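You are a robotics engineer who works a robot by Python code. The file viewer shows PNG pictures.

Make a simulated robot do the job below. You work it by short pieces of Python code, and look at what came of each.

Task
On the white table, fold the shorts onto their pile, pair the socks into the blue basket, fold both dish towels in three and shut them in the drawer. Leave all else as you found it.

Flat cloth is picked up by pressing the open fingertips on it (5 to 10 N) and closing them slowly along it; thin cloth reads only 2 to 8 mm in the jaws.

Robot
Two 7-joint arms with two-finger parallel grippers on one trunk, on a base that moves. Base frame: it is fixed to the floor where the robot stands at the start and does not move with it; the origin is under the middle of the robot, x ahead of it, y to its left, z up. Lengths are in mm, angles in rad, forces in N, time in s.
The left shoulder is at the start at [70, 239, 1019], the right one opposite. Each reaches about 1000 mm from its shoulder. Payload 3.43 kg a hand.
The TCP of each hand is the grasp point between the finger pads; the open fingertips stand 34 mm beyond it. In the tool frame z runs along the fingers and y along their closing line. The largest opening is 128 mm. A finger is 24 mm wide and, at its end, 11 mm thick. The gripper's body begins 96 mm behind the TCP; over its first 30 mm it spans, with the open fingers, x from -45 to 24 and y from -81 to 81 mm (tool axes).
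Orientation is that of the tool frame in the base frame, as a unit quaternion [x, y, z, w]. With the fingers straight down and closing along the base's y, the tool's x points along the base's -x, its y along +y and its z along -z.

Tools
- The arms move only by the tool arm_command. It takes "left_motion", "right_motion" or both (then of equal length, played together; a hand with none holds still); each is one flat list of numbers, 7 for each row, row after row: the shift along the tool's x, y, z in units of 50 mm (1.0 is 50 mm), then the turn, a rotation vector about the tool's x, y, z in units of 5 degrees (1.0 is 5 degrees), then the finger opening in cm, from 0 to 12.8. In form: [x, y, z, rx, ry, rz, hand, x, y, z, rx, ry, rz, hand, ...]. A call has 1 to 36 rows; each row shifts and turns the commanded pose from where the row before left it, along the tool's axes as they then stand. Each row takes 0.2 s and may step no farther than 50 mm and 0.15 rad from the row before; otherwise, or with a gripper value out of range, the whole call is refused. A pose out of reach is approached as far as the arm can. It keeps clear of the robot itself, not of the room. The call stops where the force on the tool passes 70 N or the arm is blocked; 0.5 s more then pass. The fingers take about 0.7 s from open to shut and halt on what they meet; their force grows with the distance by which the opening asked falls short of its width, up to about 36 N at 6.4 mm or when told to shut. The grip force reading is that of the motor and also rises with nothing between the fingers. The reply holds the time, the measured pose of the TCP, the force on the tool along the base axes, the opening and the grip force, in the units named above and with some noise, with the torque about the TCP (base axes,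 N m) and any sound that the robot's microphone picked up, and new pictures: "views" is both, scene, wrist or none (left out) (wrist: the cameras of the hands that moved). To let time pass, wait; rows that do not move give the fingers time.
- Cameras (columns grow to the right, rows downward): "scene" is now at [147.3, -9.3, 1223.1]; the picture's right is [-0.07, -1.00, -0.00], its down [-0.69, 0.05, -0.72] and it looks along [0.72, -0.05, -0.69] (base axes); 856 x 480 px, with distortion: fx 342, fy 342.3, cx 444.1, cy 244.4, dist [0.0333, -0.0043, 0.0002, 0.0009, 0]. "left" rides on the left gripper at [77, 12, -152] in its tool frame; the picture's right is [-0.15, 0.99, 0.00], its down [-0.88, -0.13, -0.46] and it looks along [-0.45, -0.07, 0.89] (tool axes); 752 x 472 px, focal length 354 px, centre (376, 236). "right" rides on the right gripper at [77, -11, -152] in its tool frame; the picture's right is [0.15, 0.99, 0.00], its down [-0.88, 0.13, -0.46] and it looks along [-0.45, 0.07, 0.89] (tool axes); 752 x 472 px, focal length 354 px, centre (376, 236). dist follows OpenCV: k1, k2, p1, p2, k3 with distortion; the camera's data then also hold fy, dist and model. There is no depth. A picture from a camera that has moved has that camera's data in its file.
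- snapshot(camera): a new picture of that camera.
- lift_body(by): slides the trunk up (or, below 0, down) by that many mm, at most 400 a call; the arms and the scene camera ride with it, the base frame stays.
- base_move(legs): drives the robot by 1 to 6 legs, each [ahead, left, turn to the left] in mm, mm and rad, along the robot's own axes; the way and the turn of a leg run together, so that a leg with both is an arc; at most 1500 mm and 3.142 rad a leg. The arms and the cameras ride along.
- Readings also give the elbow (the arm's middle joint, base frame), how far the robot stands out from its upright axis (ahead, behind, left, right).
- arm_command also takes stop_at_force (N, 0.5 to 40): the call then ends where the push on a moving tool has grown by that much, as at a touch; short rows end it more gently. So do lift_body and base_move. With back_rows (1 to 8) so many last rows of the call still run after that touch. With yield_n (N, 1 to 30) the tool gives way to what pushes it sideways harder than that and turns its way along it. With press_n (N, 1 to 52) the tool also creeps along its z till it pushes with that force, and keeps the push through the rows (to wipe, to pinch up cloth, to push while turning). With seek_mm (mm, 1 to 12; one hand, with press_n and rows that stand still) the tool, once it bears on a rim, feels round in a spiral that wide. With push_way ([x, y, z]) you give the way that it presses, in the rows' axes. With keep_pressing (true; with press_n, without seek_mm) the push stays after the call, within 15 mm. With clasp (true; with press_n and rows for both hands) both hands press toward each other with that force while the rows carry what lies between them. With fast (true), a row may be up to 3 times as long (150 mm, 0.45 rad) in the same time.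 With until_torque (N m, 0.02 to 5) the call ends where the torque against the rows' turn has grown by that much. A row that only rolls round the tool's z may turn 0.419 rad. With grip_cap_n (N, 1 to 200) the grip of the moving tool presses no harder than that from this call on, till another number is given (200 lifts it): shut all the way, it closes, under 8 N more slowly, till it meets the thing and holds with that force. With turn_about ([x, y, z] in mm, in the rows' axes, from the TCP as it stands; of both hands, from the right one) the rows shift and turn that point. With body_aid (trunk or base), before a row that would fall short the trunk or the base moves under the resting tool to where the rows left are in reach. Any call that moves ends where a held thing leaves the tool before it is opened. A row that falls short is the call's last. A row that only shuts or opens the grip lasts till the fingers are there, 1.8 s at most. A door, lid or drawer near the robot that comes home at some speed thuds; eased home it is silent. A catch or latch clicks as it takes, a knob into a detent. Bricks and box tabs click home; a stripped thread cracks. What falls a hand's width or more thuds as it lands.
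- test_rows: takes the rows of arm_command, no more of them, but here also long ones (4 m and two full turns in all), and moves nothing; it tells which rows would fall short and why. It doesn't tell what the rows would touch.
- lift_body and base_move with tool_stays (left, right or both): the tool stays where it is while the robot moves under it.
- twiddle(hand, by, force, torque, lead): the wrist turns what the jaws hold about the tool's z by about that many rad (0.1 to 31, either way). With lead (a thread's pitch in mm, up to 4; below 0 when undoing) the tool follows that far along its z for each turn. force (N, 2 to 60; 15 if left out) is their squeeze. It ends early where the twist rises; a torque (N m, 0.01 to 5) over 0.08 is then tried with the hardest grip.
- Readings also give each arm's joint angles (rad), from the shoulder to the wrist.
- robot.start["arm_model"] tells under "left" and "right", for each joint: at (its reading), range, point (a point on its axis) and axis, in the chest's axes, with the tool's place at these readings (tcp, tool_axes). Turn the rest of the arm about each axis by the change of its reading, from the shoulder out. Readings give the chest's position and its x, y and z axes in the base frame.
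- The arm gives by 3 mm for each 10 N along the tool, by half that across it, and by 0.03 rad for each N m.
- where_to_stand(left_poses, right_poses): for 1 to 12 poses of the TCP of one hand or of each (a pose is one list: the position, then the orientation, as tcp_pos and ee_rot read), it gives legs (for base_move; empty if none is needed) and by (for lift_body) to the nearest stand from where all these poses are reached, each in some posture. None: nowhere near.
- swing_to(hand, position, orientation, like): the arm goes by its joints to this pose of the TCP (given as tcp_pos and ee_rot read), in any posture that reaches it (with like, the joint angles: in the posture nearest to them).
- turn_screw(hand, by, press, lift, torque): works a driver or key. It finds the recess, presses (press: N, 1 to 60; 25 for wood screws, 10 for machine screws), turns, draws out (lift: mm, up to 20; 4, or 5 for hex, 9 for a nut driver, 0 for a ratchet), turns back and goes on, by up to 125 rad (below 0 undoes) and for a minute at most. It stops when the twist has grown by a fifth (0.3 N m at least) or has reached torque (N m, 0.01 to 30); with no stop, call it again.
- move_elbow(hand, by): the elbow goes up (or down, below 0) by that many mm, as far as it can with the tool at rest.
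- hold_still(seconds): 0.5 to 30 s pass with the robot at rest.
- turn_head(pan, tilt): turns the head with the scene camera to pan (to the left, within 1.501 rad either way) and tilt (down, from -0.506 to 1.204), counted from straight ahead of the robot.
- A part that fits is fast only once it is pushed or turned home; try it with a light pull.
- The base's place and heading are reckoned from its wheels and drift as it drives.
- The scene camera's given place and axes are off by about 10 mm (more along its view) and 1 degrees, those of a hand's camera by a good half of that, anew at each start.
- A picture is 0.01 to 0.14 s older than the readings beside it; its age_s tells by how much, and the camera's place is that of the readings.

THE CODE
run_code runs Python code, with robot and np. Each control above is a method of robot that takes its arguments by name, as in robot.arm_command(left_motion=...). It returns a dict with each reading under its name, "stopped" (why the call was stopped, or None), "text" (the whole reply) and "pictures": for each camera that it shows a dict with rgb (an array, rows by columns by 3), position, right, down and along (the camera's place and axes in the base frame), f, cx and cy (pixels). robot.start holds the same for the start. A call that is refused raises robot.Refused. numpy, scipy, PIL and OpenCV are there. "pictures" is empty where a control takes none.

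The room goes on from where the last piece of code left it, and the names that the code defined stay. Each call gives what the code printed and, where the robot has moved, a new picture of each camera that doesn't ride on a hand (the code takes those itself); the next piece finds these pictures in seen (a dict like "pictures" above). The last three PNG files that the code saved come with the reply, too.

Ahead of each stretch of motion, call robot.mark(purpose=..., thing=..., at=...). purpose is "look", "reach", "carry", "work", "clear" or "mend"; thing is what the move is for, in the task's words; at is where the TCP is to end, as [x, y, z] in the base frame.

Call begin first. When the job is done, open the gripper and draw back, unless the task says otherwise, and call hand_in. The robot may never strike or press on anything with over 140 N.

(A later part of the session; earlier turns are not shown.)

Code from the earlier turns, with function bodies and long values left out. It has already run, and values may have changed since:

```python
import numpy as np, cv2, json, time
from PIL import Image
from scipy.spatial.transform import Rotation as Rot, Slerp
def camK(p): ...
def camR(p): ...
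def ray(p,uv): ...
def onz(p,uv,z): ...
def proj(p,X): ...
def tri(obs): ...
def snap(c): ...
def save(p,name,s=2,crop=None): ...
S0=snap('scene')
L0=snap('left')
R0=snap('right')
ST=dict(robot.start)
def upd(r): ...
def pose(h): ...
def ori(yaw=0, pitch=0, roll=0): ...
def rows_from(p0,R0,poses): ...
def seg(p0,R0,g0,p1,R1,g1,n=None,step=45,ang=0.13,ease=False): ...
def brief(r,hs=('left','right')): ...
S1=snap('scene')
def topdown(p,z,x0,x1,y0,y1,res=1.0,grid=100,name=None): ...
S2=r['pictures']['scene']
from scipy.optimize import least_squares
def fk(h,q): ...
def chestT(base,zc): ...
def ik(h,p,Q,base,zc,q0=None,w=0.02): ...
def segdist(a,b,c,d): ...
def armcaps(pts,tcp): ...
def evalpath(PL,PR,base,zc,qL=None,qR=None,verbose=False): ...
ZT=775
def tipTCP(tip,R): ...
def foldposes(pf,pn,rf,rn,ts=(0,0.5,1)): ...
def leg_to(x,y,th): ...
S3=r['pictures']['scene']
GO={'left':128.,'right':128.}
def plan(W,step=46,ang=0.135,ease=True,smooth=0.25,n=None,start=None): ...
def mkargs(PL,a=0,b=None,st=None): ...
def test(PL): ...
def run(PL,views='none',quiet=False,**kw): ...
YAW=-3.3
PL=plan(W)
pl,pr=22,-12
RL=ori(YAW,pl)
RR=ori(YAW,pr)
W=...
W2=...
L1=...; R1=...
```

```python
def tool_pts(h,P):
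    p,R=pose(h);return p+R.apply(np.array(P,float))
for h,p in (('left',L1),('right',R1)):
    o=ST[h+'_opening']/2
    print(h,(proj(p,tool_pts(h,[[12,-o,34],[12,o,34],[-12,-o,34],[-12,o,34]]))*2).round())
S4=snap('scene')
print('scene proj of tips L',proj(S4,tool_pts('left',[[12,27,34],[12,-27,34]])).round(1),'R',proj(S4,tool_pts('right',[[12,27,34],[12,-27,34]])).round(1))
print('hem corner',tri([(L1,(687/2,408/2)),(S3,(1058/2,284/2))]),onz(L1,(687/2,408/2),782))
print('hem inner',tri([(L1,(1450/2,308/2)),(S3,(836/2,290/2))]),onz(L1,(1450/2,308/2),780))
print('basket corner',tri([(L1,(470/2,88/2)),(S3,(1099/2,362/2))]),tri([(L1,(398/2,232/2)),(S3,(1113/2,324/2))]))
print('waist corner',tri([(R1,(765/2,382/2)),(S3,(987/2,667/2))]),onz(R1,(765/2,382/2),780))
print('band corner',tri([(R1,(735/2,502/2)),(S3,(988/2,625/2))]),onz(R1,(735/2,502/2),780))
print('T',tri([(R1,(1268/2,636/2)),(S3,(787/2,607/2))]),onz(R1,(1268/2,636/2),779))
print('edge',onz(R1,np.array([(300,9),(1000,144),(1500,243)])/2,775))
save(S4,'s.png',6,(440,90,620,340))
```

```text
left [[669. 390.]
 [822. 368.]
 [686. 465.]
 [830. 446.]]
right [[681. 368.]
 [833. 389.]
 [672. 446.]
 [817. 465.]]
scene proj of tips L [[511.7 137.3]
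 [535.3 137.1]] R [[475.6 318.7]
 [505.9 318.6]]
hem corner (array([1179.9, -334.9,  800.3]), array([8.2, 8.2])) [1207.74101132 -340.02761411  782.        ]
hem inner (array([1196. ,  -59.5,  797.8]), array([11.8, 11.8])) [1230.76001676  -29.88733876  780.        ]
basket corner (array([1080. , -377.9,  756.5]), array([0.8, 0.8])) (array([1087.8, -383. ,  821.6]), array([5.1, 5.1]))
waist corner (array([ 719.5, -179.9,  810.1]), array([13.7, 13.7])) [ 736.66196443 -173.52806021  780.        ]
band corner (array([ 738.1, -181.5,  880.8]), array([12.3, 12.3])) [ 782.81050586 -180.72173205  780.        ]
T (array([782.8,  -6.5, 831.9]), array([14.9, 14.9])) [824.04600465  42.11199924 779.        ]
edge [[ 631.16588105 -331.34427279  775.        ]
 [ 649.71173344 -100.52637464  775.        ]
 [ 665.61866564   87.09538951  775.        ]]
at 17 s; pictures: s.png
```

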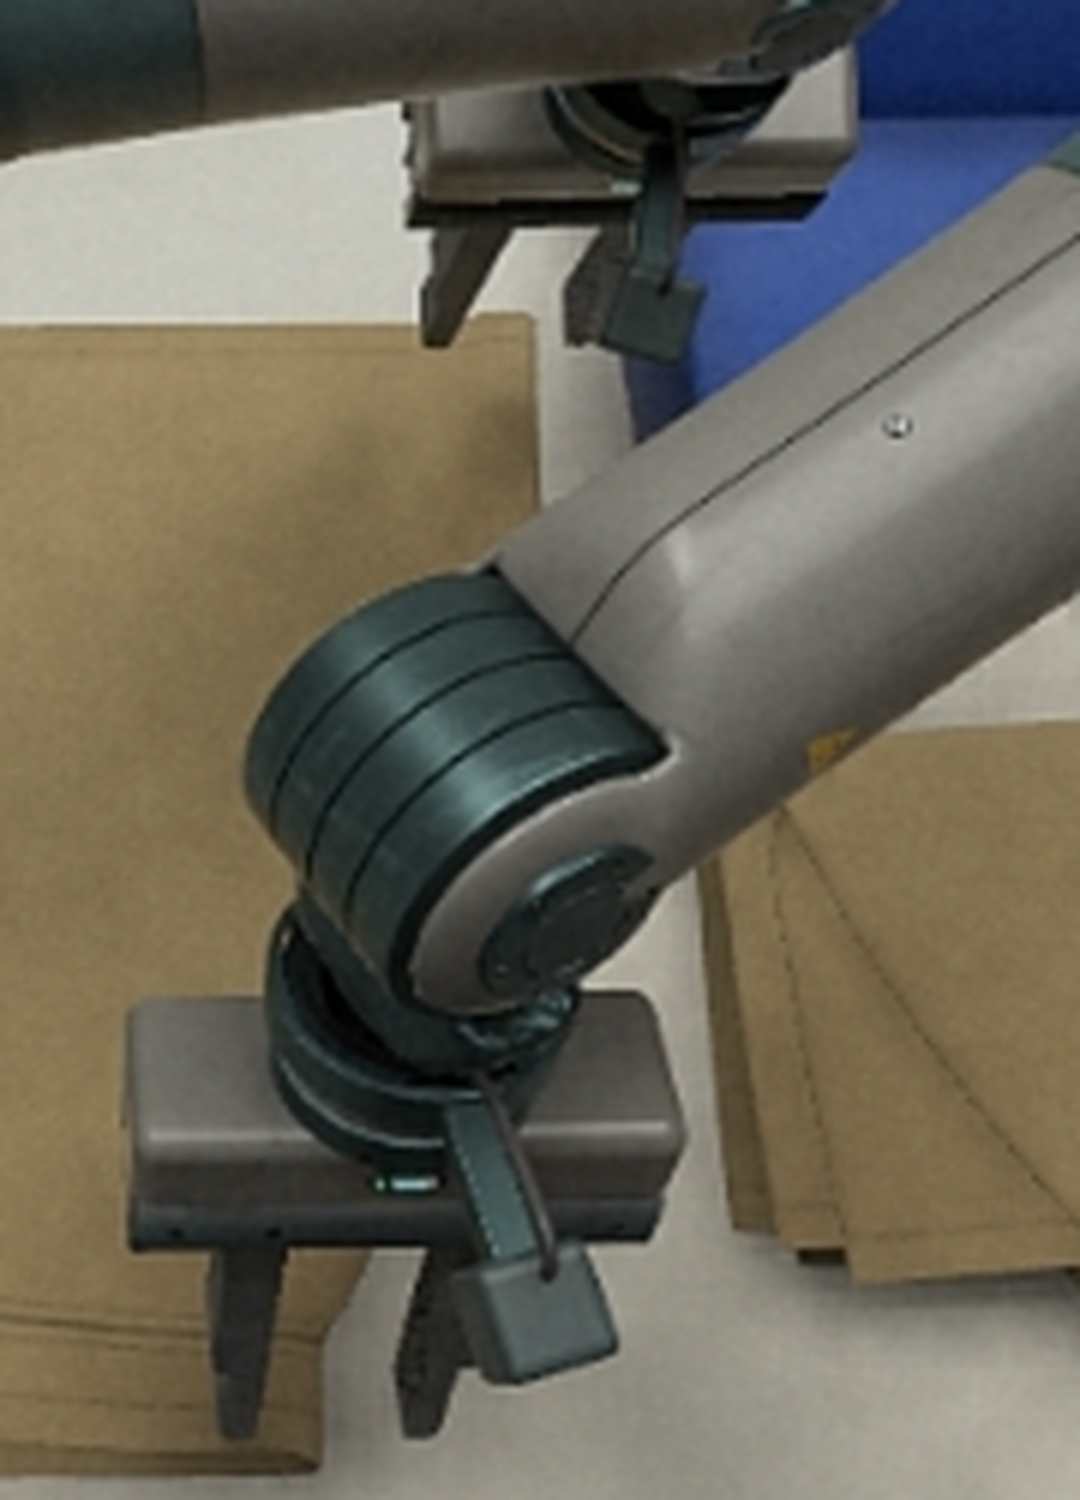

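```python
def tp(pos,quat,P): return np.array(pos)+Rot.from_quat(quat).apply(np.array(P,float))
st0=robot.start
VIEW={'S0':(S0,'scene',0),'S1':(S1,'scene',0),'S2':(S2,'scene',0),'S3':(S3,'scene',1),'S4':(S4,'scene',1),'L0':(L0,'left',0),'R0':(R0,'right',0),'L1':(L1,'left',1),'R1':(R1,'right',1)}
FE={ # name:(height above table or None, {view:(2x px)})
'wl':(4,{'S0':(642,423),'S1':(692,575),'S2':(725,301),'S3':(570,669)}),
'wr':(4,{'S1':(995,570),'S2':(1038,312),'S3':(987,667),'R1':(765,382)}),
'band':(5,{'S3':(988,625),'R1':(735,502)}),
'T':(4,{'S1':(847,539),'S2':(885,271),'S3':(787,607),'R1':(1268,636)}),
'wc':(4,{'S3':(785,650),'R1':(1310,525)}),
'crotch':(4,{'S1':(850,435),'S2':(894,153),'S3':(799,414)}),
'hem':(8,{'S1':(1029,365),'S2':(1107,73),'S3':(1058,284),'L1':(687,408)}),
'hemi':(6,{'S1':(872,370),'S2':(923,72),'S3':(836,290),'L1':(1450,308)}),
'bNLb':(0,{'S0':(1089,262),'S1':(1062,405),'S2':(1137,129),'S3':(1099,362),'L1':(470,88)}),
'bNRb':(0,{'S0':(1286,259),'S1':(1229,402),'S2':(1335,132),'S3':(1339,361)}),
'bNLt':(None,{'S0':(1097,215),'S1':(1066,372),'S2':(1139,85),'S3':(1113,324),'L1':(398,232)}),
'bNRt':(None,{'S0':(1304,210),'S1':(1240,369),'S2':(1363,87),'S3':(1373,321)}),
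'bFLt':(None,{'S0':(1064,157),'S1':(1041,301),'S3':(1087,176)}),
'bFRi':(4,{'S3':(1285,218),'L1':(143,633)}),
'pNR':(None,{'S0':(1479,391),'S1':(1363,555),'S2':(1444,315),'S3':(1511,662)}),
'ph1':(None,{'S3':(1164,605),'R1':(166,481),'S2':(1178,274)}),
'ph3':(None,{'S3':(1124,588),'R1':(301,547),'S2':(1148,270)}),
'tFR':(0,{'S0':(1338,191),'S1':(1281,325),'S2':(1428,29),'S3':(1433,206)}),
'tFL':(0,{'S1':(405,337),'S2':(387,2),'S3':(160,211)}),
'tNL':(0,{'S1':(102,645),'S2':(167,320)}),
'hl':(None,{'S0':(1221,523),'S1':(1160,657),'S2':(1196,412),'R0':(820,716)}),
'hr':(None,{'S0':(1356,521),'S1':(1267,655),'S2':(1309,416),'R0':(602,680)}),
'dbl':(None,{'S0':(1028,557),'S1':(1004,678),'S2':(1034,425),'R0':(1073,706),'L0':(497,552)}),
}
KN=[] # view, world pt, 2x px
lp,lq=st0['left_tcp_pos'],st0['left_ee_rot'];rp,rq=st0['right_tcp_pos'],st0['right_ee_rot']
KN+=[('S0',tp(lp,lq,[12,69.5,34]),(809,587)),('S0',tp(lp,lq,[12,-69.5,34]),(982,575))]
KN+=[('L0',tp(lp,lq,[12,-64,34]),(518,394)),('L0',tp(lp,lq,[-12,-64,34]),(537,463)),('L0',tp(lp,lq,[12,64,34]),(988,325)),('L0',tp(lp,lq,[-12,64,34]),(986,407))]
KN+=[('R0',tp(rp,rq,[12,-64,34]),(527,372)),('R0',tp(rp,rq,[-12,-64,34]),(529,448)),('R0',tp(rp,rq,[12,64,34]),(1005,443)),('R0',tp(rp,rq,[-12,64,34]),(980,515))]
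o=21.5
KN+=[('S4',tool_pts('left',[12,o+5.5,34]),(1025,295)),('S4',tool_pts('left',[12,-o-5.5,34]),(1072.6,294.4)),('S4',tool_pts('right',[12,o+5.5,34]),(958.4,659.4)),('S4',tool_pts('right',[12,-o-5.5,34]),(1019.4,658.6))]
KN+=[('L1',tool_pts('left',[12,-o,34]),(664,372)),('L1',tool_pts('left',[12,o,34]),(826,348)),('R1',tool_pts('right',[12,-o,34]),(688,396)),('R1',tool_pts('right',[12,o,34]),(853,419))]
def corr(p,c):
    R=camR(p);q=dict(p)
    q['position']=np.array(p['position'])+R@c[:3]
    R2=R@Rot.from_rotvec(np.radians(c[3:6])).as_matrix()
    q['right'],q['down'],q['along']=R2.T
    return q
names=list(FE)
def unpack(x):
    return {'scene':x[0:6],'left':x[6:12],'right':x[12:18]},x[18:21],x[21],x[22:].reshape(-1,3)
def res(x,show=False):
    C,od,zt,X=unpack(x)
    V={k:corr(p,C[c]) for k,(p,c,e) in VIEW.items()}
    out=[]
    for n,P in zip(names,X):
        hh,ob=FE[n]
        for v,uv in ob.items():
            Q=P.copy()
            if VIEW[v][2]==0:
                Q=Rot.from_euler('z',od[2],degrees=True).apply(P-[450,-80,0])+[450+od[0],-80+od[1],0]
            e=proj(V[v],Q)[0]-np.array(uv)/2
            if show and np.abs(e).max()>1.8: print(n,v,e.round(1))
            out+=list(e/(1.0 if v[0]=='S' else 1.8))
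        if hh is not None: out.append((P[2]-zt-hh)/2.5)
    for v,P,uv in KN:
        e=proj(V[v],P)[0]-np.array(uv)/2
        if show: print('tip',v,e.round(1))
        out+=list(e/(1.0 if v[0]=='S' else 2.0))
    out+=list(C['scene']/[8,8,14,1,1,1])+list(C['left']/[4,4,7,.6,.6,.6])+list(C['right']/[4,4,7,.6,.6,.6])+list(od/[6,6,.4])
    return np.array(out)
X0=[onz(VIEW[list(FE[n][1])[0]][0],np.array(list(FE[n][1].values())[0])/2,780) for n in names]
s=least_squares(res,np.r_[np.zeros(21),780,np.ravel(X0)],loss='soft_l1',f_scale=1.5)
CAL,od,zt,X=unpack(s.x);res(s.x,True)
print({k:v.round(2) for k,v in CAL.items()},od.round(2),zt)
for n,P in zip(names,X): print(n,P.round(1))
```

```text
bNLt S2 [ 6.8 -1.5]
tNL S2 [-1.1  2. ]
tip S0 [ 0.4 -0.3]
tip S0 [-1.   0.2]
tip L0 [-1.5 -1.6]
tip L0 [1.2 2.2]
tip L0 [-0.9  0.5]
tip L0 [-0.4  1.3]
tip R0 [ 1.2 -0.9]
tip R0 [-0.3  2.4]
tip R0 [-0.1 -1.3]
tip R0 [-0.6  0.5]
tip S4 [-0.1  0.3]
tip S4 [-0.5  0.2]
tip S4 [ 0.5 -0.4]
tip S4 [ 0.1 -0.4]
tip L1 [ 1.3 -1.2]
tip L1 [-0.7 -0.1]
tip R1 [ 1.6 -0.6]
tip R1 [-1.1 -0.4]
{'scene': array([ -7.38, -12.25,  -6.06,   0.76,   0.1 ,   0.56]), 'left': array([-0.31,  1.85,  5.79, -0.82,  0.11, -0.2 ]), 'right': array([-2.84, -7.29,  8.7 ,  0.36, -0.19, -0.51])} [-6.85 -2.7   0.25] 797.5654916834691
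wl [754.9 211.4 800.4]
wr [ 726.5 -179.9  802.1]
band [ 766.4 -185.9  802.9]
T [800.3   8.  800.9]
wc [757.9   9.9 801.6]
crotch [1027.6   -6.7  801.5]
hem [1194.8 -336.1  806.1]
hemi [1216.   -56.4  801.1]
bNLb [1075.7 -363.3  799. ]
bNRb [1056.4 -644.3  798.3]
bNLt [1076.3 -363.2  866.4]
bNRt [1054.3 -639.6  867.3]
bFLt [1309.7 -379.9  869.9]
bFRi [1289.7 -657.6  801.5]
pNR [ 696.3 -647.1  819. ]
ph1 [ 769.6 -354.7  818. ]
ph3 [ 795.3 -328.   799.8]
tFR [1298.  -860.5  797.8]
tFL [1414.5  833.3  797.6]
tNL [721.3 878.8 797.7]
hl [ 637.1 -389.4  711.8]
hr [ 627.1 -527.8  713. ]
dbl [ 654.5 -194.   657.8]
at 17 s; pictures: none, as the robot has not moved
```

```python
def csnap(c): return corr(snap(c),CAL[c])
ZT=797.6
def low_tip(xy,R,h):
    # TCP such that the lowest edge of the fingertips is h above table, tip centre at xy
    drop=abs(R.apply([12,0,0])[2])
    return tipTCP([xy[0],xy[1],ZT+h+drop],R)
W={'left':[(low_tip((1171,-316),RL,16),RL,44)],'right':[(low_tip((749,-166),RR,16),RR,44)]}
r=run(plan(W,step=25))
L2=csnap('left');R2=csnap('right')
def wview(h,p,name,zs=None,crop=(200,90,560,330),s=4):
    im=p['rgb'].copy();im=cv2.resize(im,None,fx=s,fy=s,interpolation=cv2.INTER_CUBIC)
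    o=ST[h+'_opening']/2
    for sg in (-1,1):
        Q=tool_pts(h,[[12,sg*o,34],[12,sg*(o+11),34],[-12,sg*(o+11),34],[-12,sg*o,34]]);Q[:,2]=ZT+3 if zs is None else zs
        cv2.polylines(im,[(proj(p,Q)*s).astype(np.int32)],True,(255,0,0),1,cv2.LINE_AA)
    c=[int(v*s) for v in crop]
    Image.fromarray(im[c[1]:c[3],c[0]:c[2]]).save(name)
wview('left',L2,'l.png');wview('right',R2,'r.png')
```

```text
t 19.3 stopped: None
  left [1158.7, -315.8, 850.0] zdir [ 0.38 -0.03 -0.93] ydir [ 0.06  1.   -0.  ] F [-0.1, 0.6, -0.2] open 42.9 gf 0.1 elb [908.0, -18.0, 1146.0]
  right [756.2, -166.8, 849.4] zdir [-0.21  0.01 -0.98] ydir [ 0.06  1.   -0.  ] F [0.5, -0.2, -0.9] open 42.9 gf 0.0 elb [905.0, -462.0, 1213.0]
at 19 s; pictures: scene, l.png, r.png
```

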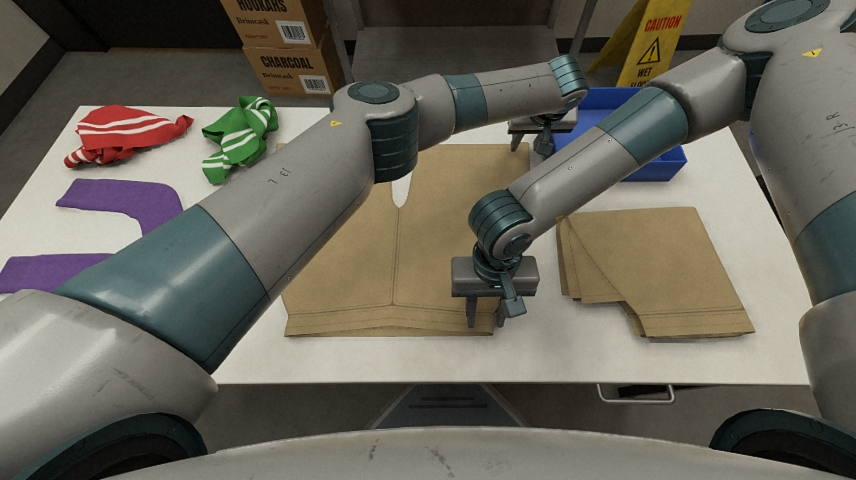

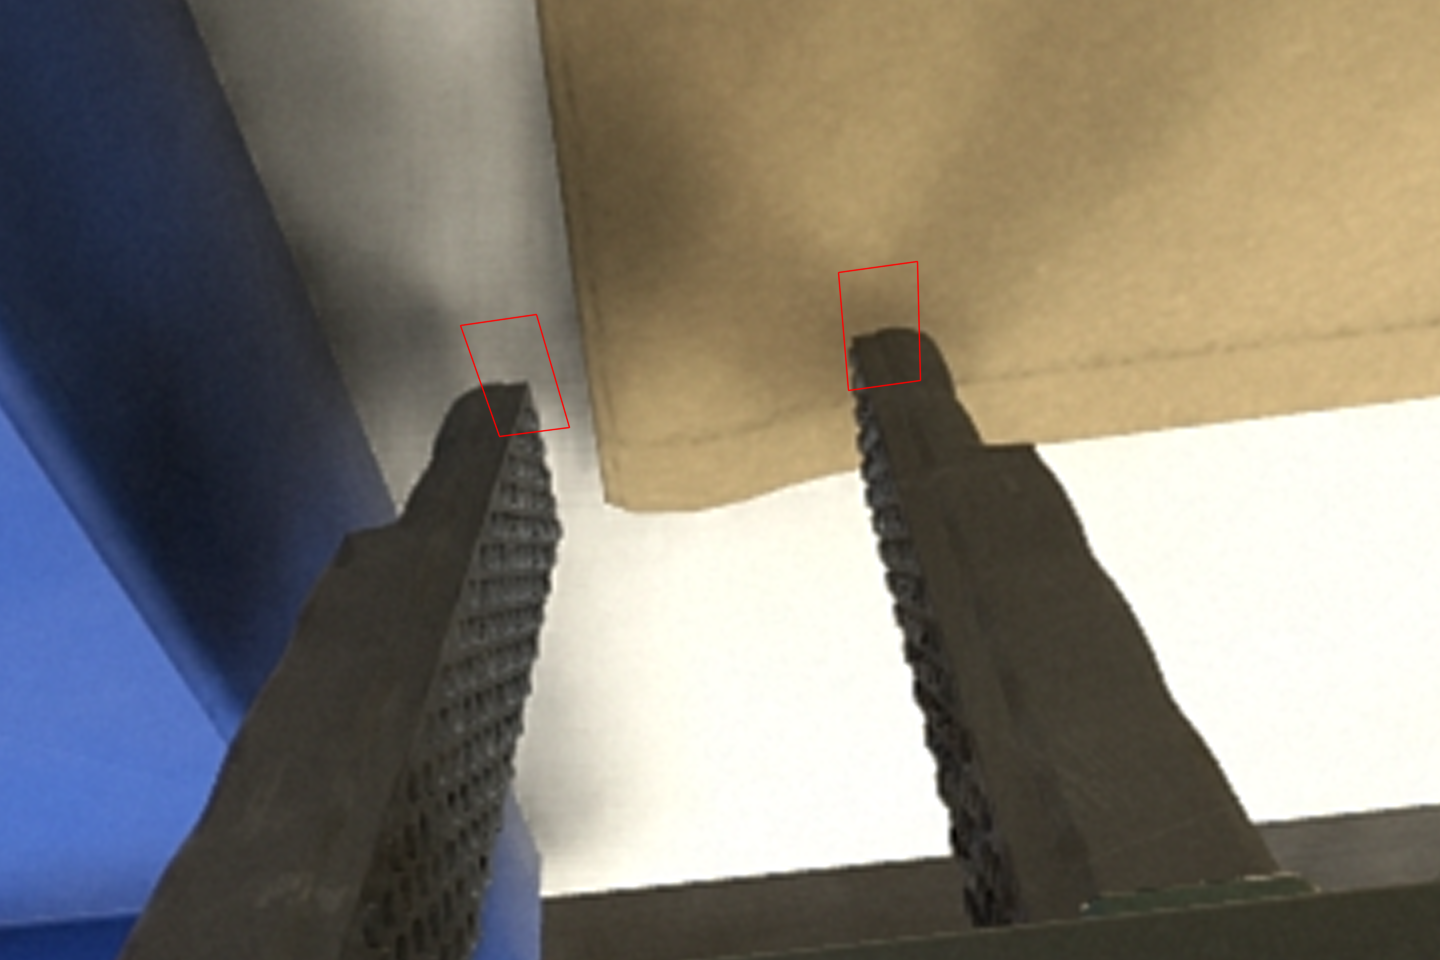

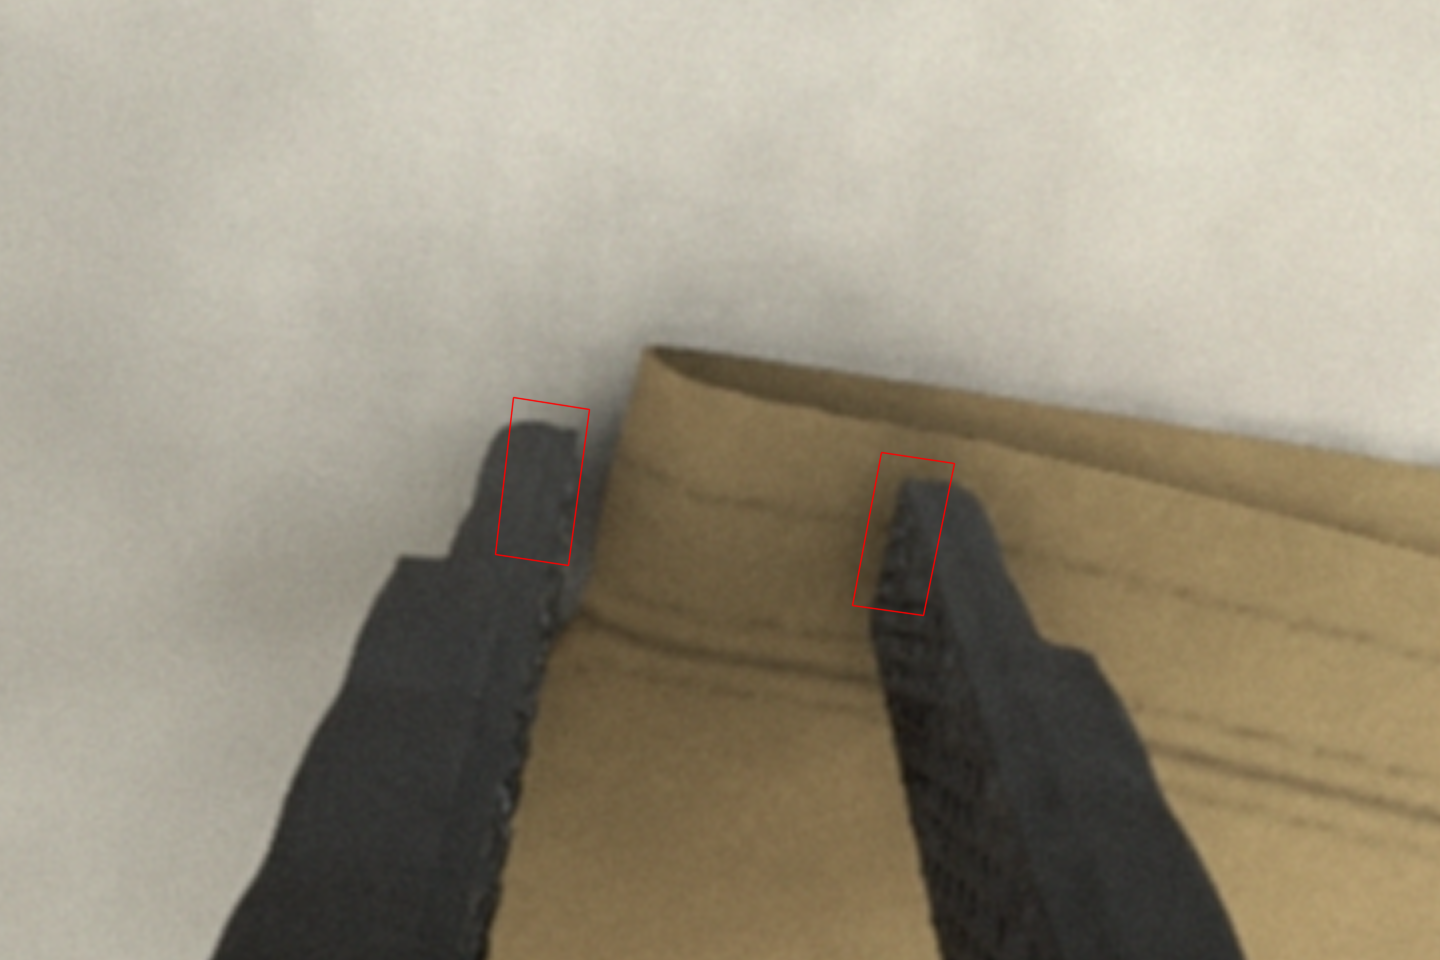

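```python
def tipz(h):
    return tool_pts(h,[[12,0,34],[-12,0,34]])[:,2].min()
PL={}
for h,dx in (('left',2),('right',0)):
    p,R=pose(h)
    PL[h]=[(p+[dx*t,0.5*t,-11*t],R,44) for t in (0.6,1,1,1,1,1)]
r=run(PL,press_n=7)
print(tipz('left'),tipz('right'))
L2=csnap('left');R2=csnap('right');wview('left',L2,'l.png');wview('right',R2,'r.png')
```

```text
t 20.9 stopped: None
  left [1161.3, -316.2, 837.6] zdir [ 0.38 -0.02 -0.93] ydir [0.06 1.   0.  ] F [-1.1, 0.2, 7.9] open 42.9 gf 0.0 elb [901.0, -27.0, 1138.0]
  right [755.0, -166.2, 838.3] zdir [-0.2   0.02 -0.98] ydir [0.06 1.   0.01] F [1.3, -2.2, 8.5] open 42.5 gf 0.0 elb [904.0, -462.0, 1203.0]
801.5881190810277 802.5616850854708
at 21 s; pictures: scene, l.png, r.png
```

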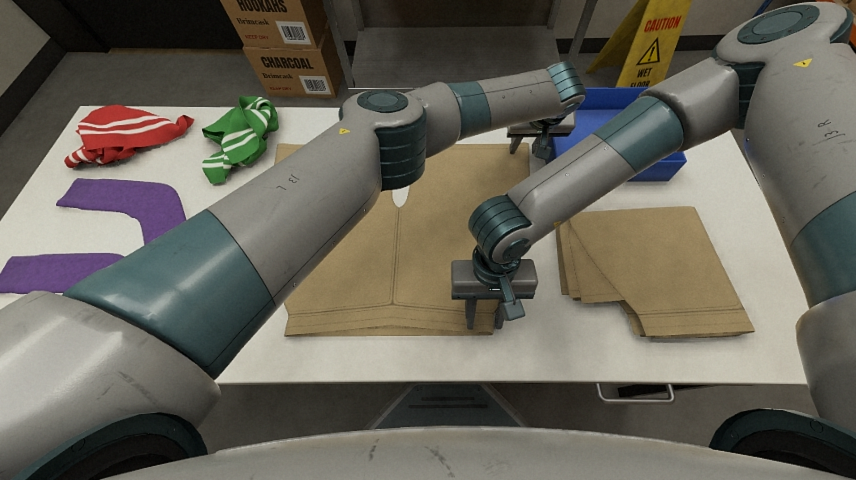

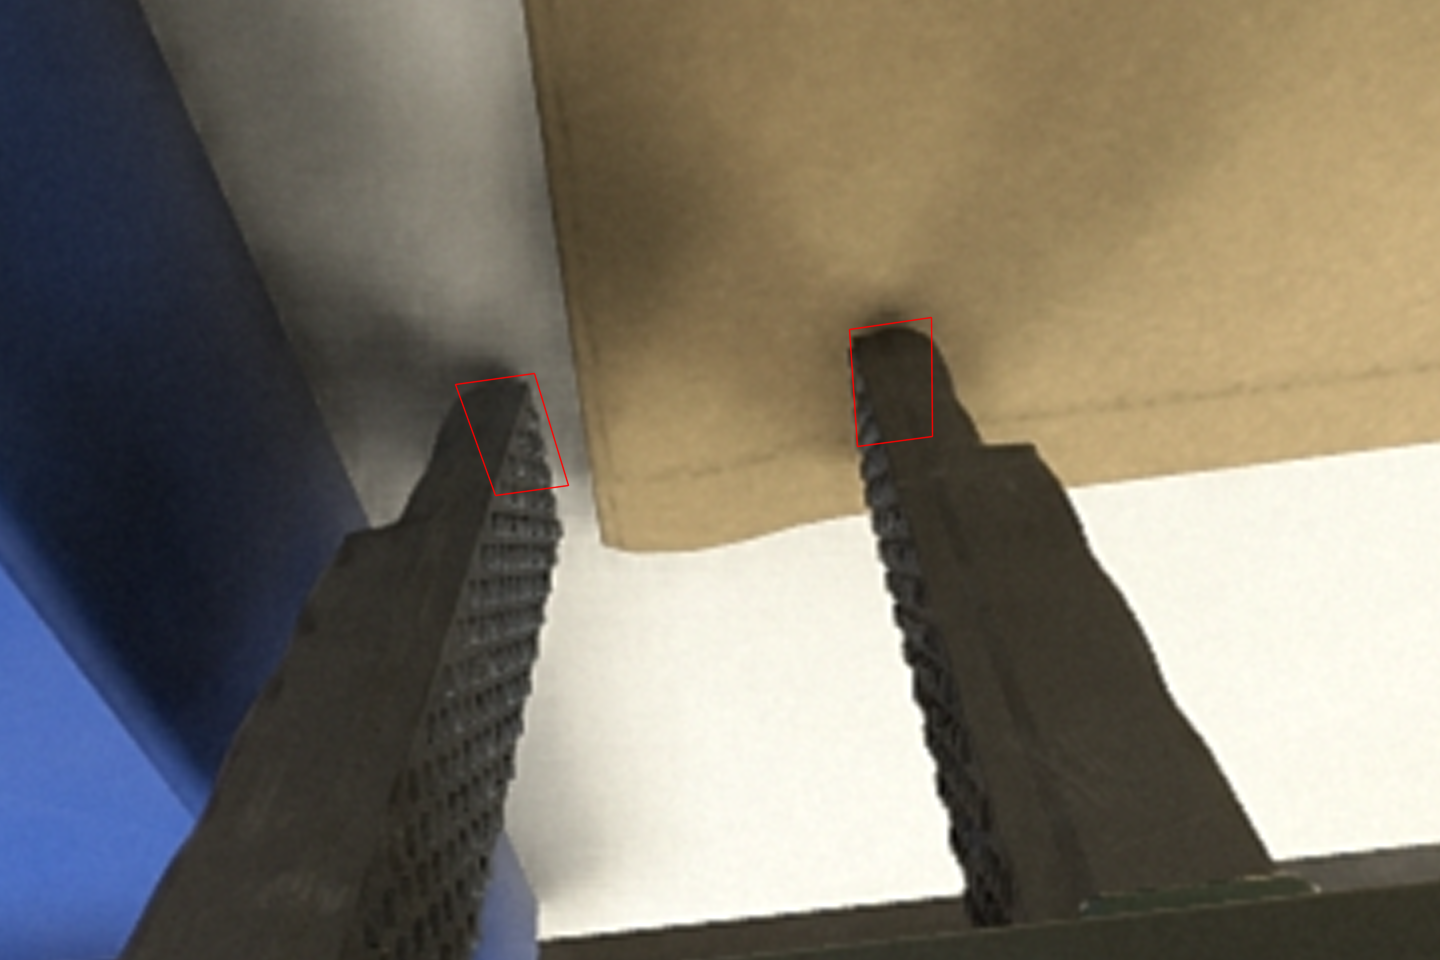

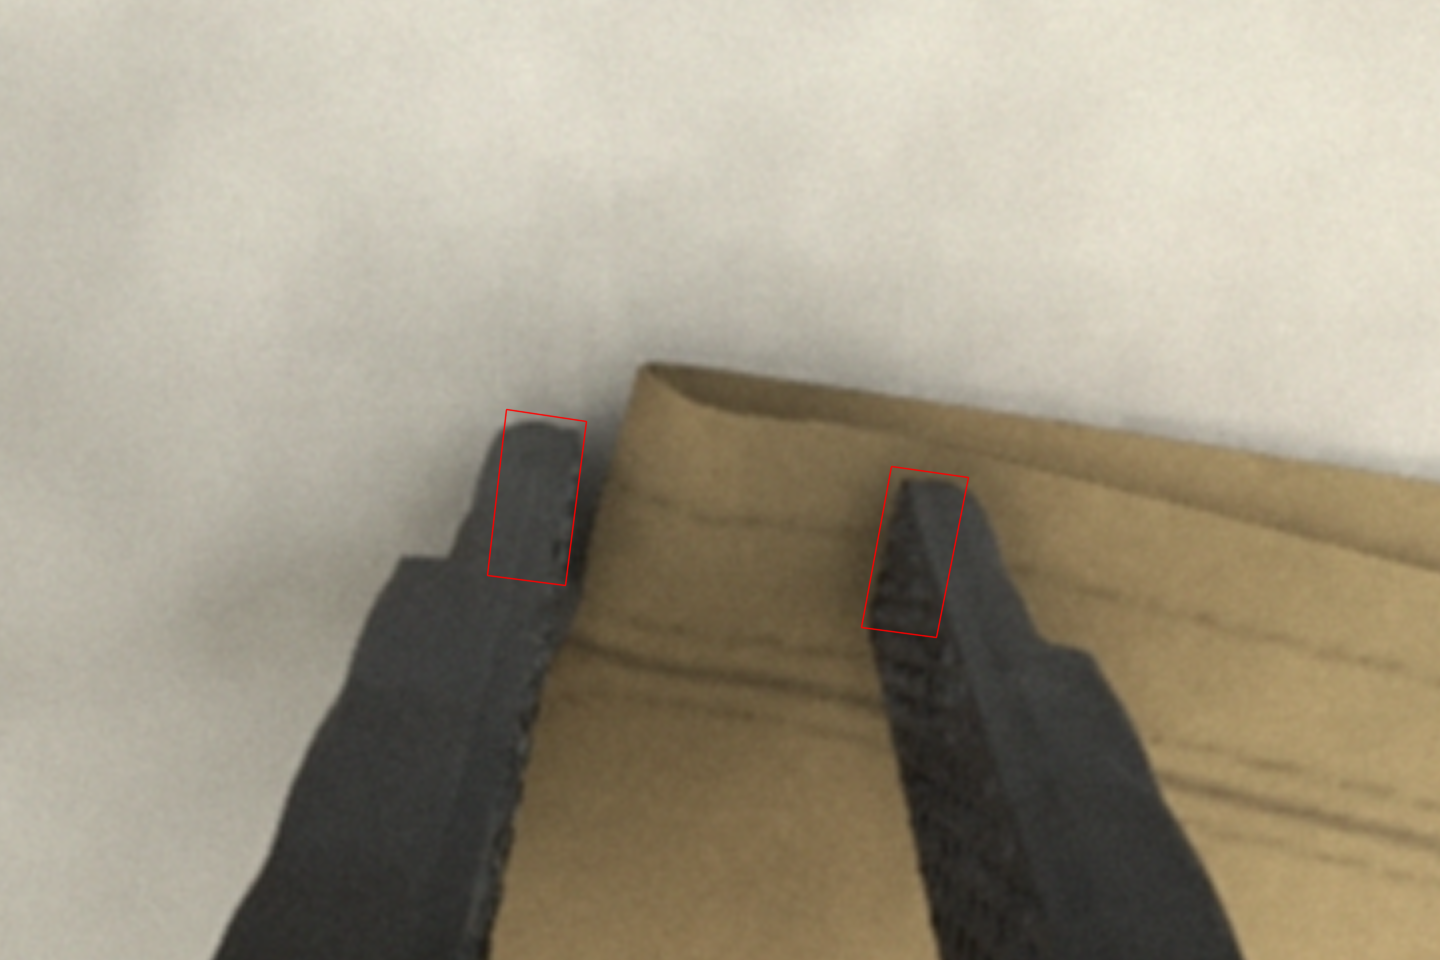

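```python
def pinch(spec,press=7,steps=7,hold=3,**kw):
    # spec {hand: side}: side=+1 keeps the +y(tool) finger still, -1 the other, 0 symmetric (fractions allowed)
    PL={}
    for h,sd in spec.items():
        p,R=pose(h);g0=GO[h];y=R.apply([0,1,0]);y[2]=0
        L=[]
        for i in range(1,steps+1):
            g=g0*(1-i/steps)
            L.append((p+y*sd*(g0-max(g,5))/2,R,g))
        L+=[L[-1]]*hold
        PL[h]=L
    return run(PL,press_n=press,**kw)
r=pinch({'left':0.9,'right':0.9})
print(tipz('left'),tipz('right'))
L2=csnap('left');R2=csnap('right');wview('left',L2,'l.png');wview('right',R2,'r.png')
```

```text
t 27.9 stopped: None
  left [1162.3, -299.2, 837.6] zdir [ 0.38 -0.03 -0.92] ydir [ 0.06  1.   -0.  ] F [-1.0, -0.2, 7.0] open 6.3 gf 6.7 elb [911.0, -4.0, 1136.0]
  right [756.6, -149.3, 838.7] zdir [-0.2   0.01 -0.98] ydir [ 0.06  1.   -0.  ] F [1.3, -2.4, 7.1] open 8.9 gf 17.4 elb [910.0, -443.0, 1200.0]
801.5926225118495 802.9927788491323
at 28 s; pictures: scene, l.png, r.png
```

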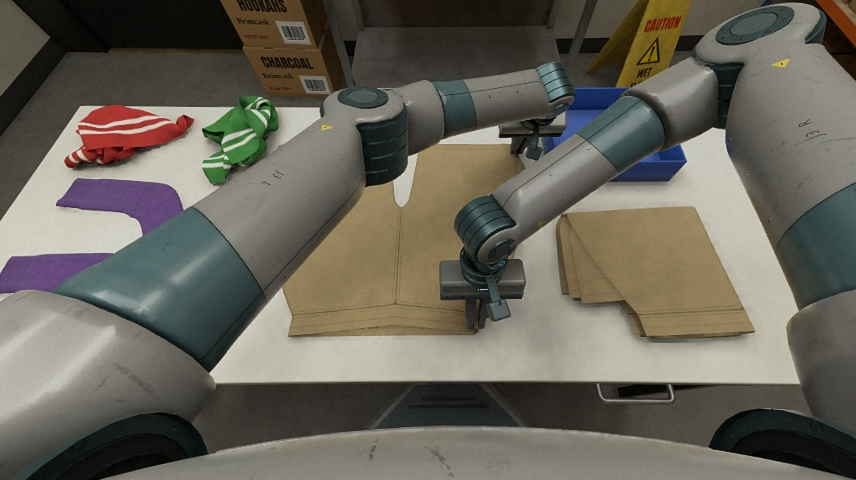

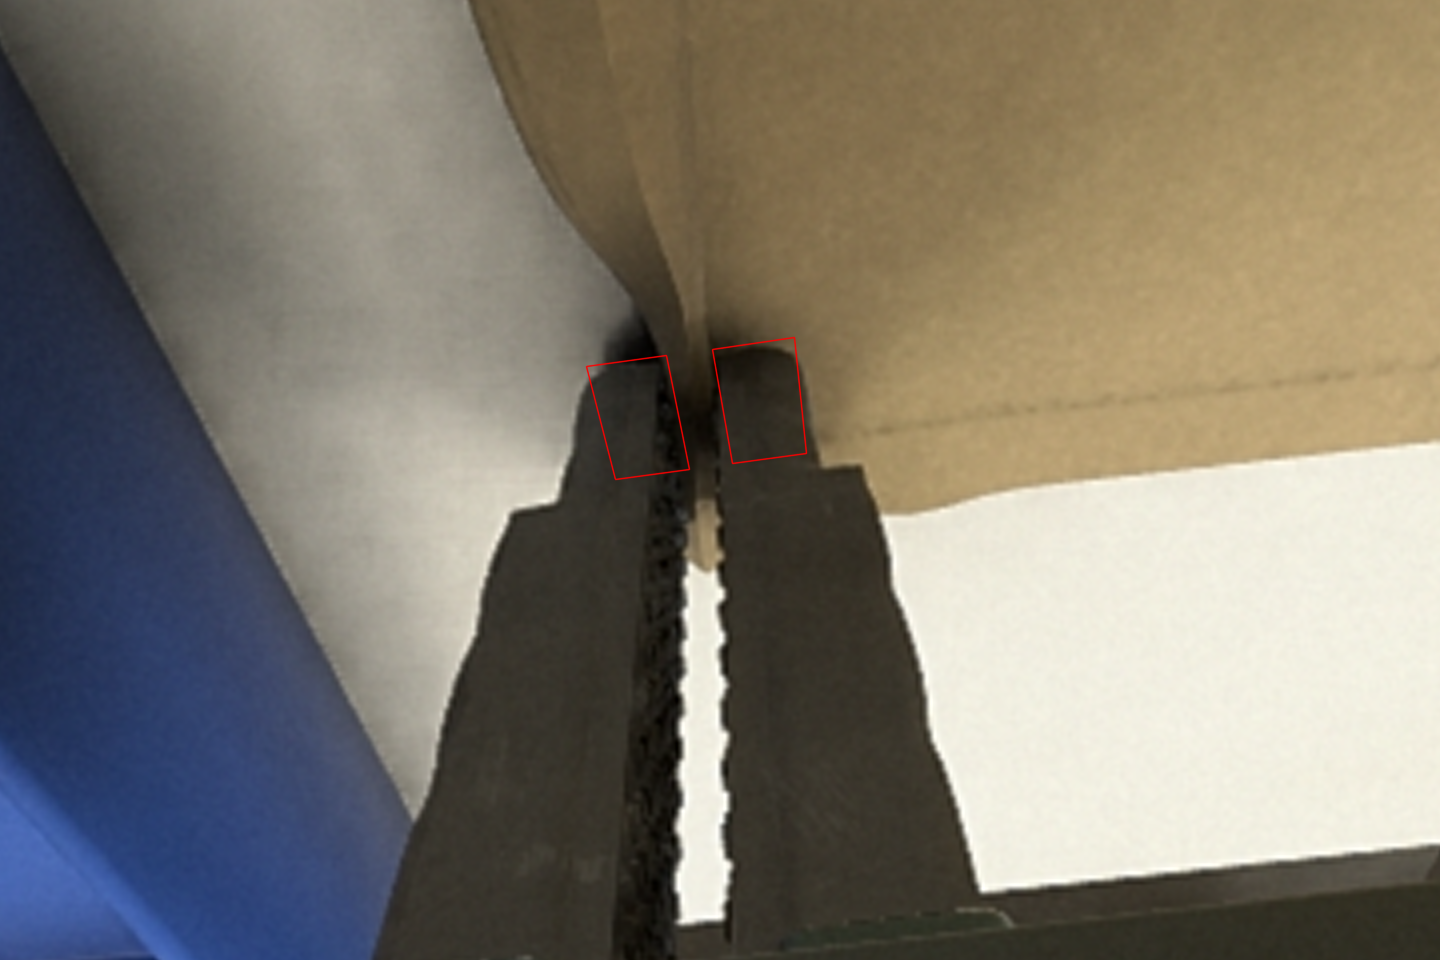

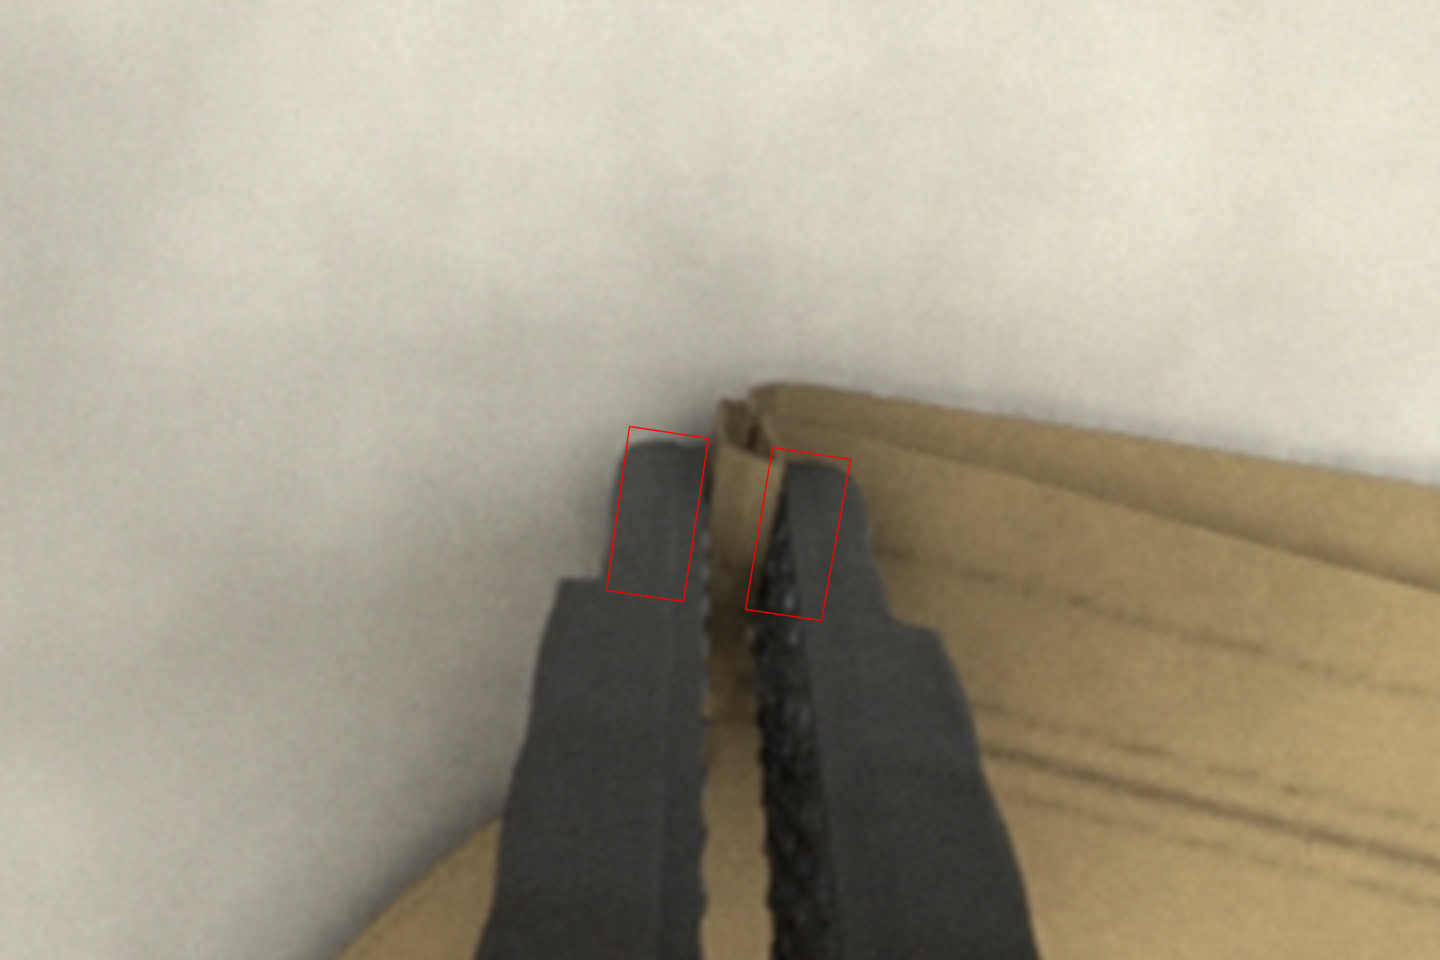

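```python
ZT=799.5
S5=csnap('scene')
A=onz(S5,(396.5,303.5),803);B=onz(S5,(402,207),803);print(A,B)
ax=(B-A);ax[2]=0;ax/=np.linalg.norm(ax);nrm=np.array([-ax[1],ax[0],0])
def tip(h): return tool_pts(h,[0,0,34])
G={}
for h in ('left','right'):
    t=tip(h);G[h]=((t-A)@ax,(t-A)@nrm);print(h,t,G[h])
def FP(h,u,z,R): 
    q=A+ax*G[h][0]+nrm*u;q[2]=ZT+z;return tipTCP(q,R)
RL1=ori(YAW,18);RR1=ori(YAW,-8)
W={'left':[(FP('left',G['left'][1]+20,50,RL),RL,0),(FP('left',-185,165,RL),RL,0),(FP('left',-90,235,RL1),RL1,0)],
   'right':[(FP('right',G['right'][1]+8,28,RR),RR,0),(FP('right',-122,72,RR),RR,0),(FP('right',-90,105,RR1),RR1,0)]}
PL=plan(W,step=32)
if test(PL):
    robot.mark(purpose='work',thing='shorts',at=[1195,255,840])
    r=run(PL)
    save(csnap('left'),'l.png',1.5);save(csnap('right'),'r.png',1.5)
```

```text
[799.66830936   0.84333467 803.        ] [1027.07314205  -13.75363145  803.        ]
left [1175.22700091 -300.06311606  806.16518366] (np.float64(394.06268993017454), np.float64(-276.2310976282983))
right [ 749.84137848 -149.04214886  805.37951759] (np.float64(-40.12330612355551), np.float64(-152.76943908749976))
test(11 rows): every row is in reach
t 31.4 stopped: None
  left [1179.0, -111.5, 1062.9] zdir [ 0.31 -0.02 -0.95] ydir [ 0.06  1.   -0.  ] F [-1.2, 0.8, -1.4] open 6.3 gf 6.6 elb [962.0, 201.0, 1262.0]
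  right [760.4, -86.4, 936.1] zdir [-0.15  0.01 -0.99] ydir [0.06 1.   0.01] F [1.1, -0.2, -0.9] open 8.9 gf 16.7 elb [929.0, -381.0, 1271.0]
at 32 s; pictures: scene, l.png, r.png
```

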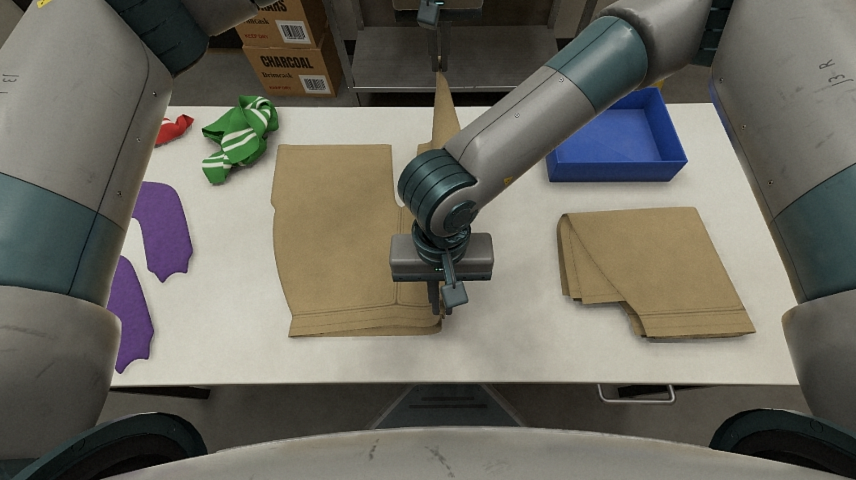

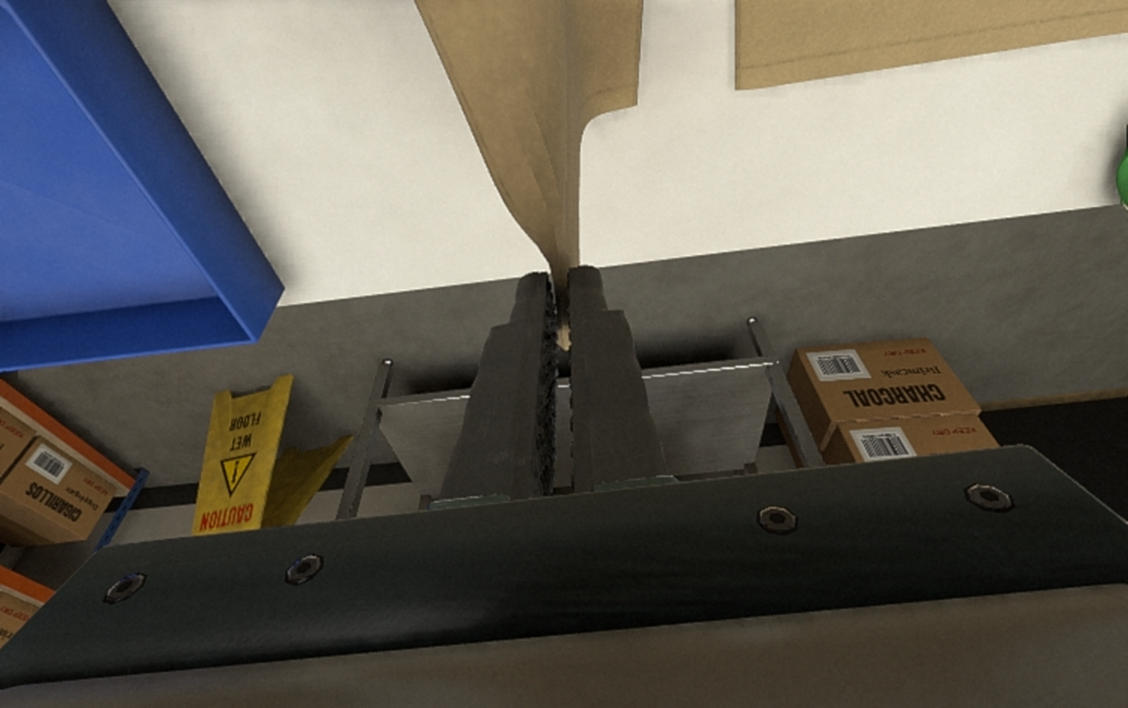

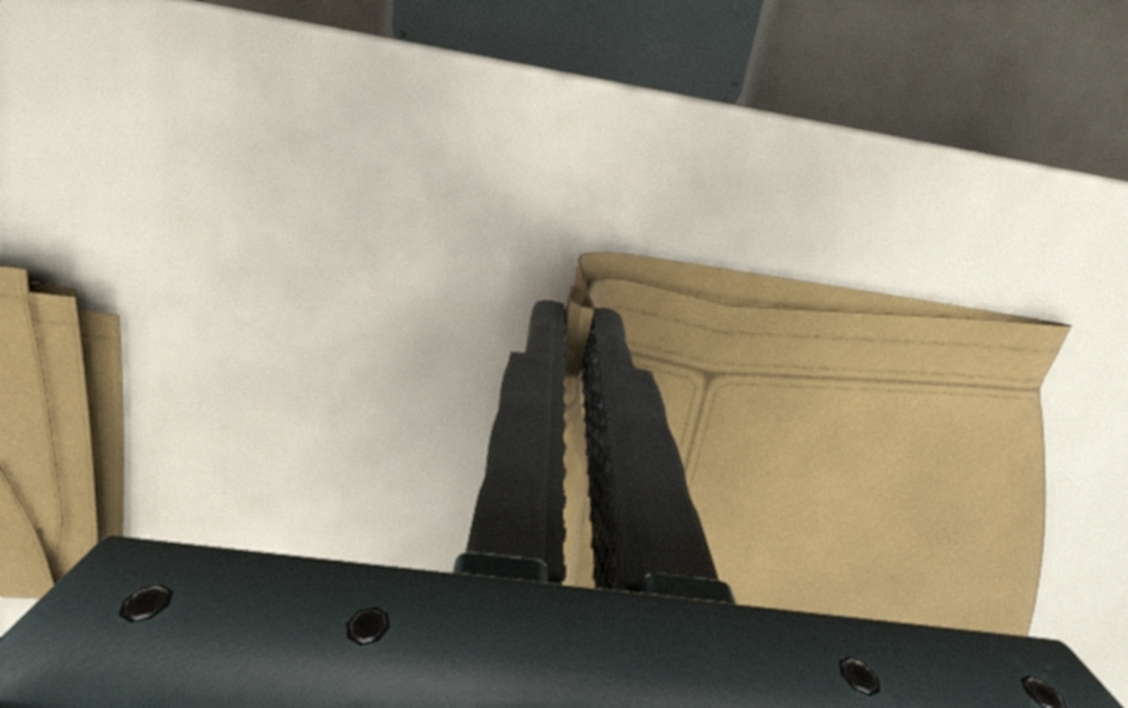

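```python
r=upd(robot.base_move(legs=[[0,185,0]]));brief(r);print(ST['robot x, y, heading'])
save(csnap('left'),'l.png',1.5);save(csnap('right'),'r.png',1.5)
RL2=ori(YAW,15,-42);RR2=ori(YAW,-5,-35)
def mid(Ra,Rb,t): return Slerp([0,1],Rot.concatenate([Ra,Rb]))(t)
W={'left':[(FP('left',195,140,mid(RL1,RL2,.6)),mid(RL1,RL2,.6),0),(FP('left',262,30,RL2),RL2,0)],
   'right':[(FP('right',122,68,mid(RR1,RR2,.6)),mid(RR1,RR2,.6),0),(FP('right',140,25,RR2),RR2,0)]}
PL=plan(W,step=30,ang=0.1);test(PL)
```

```text
t 33.8 stopped: None
  left [1192.0, 86.0, 1062.1] zdir [ 0.31 -0.02 -0.95] ydir [ 0.05  1.   -0.  ] F [-1.2, 0.6, -1.4] open 6.3 gf 6.2 elb [974.0, 395.0, 1261.0]
  right [773.0, 109.4, 936.0] zdir [-0.15  0.01 -0.99] ydir [0.05 1.   0.  ] F [1.4, 0.1, -0.7] open 8.9 gf 16.6 elb [942.0, -186.0, 1271.0]
[462.2, 117.9, -0.061]
test(11 rows): every row is in reach
at 34 s; pictures: scene, l.png, r.png
```

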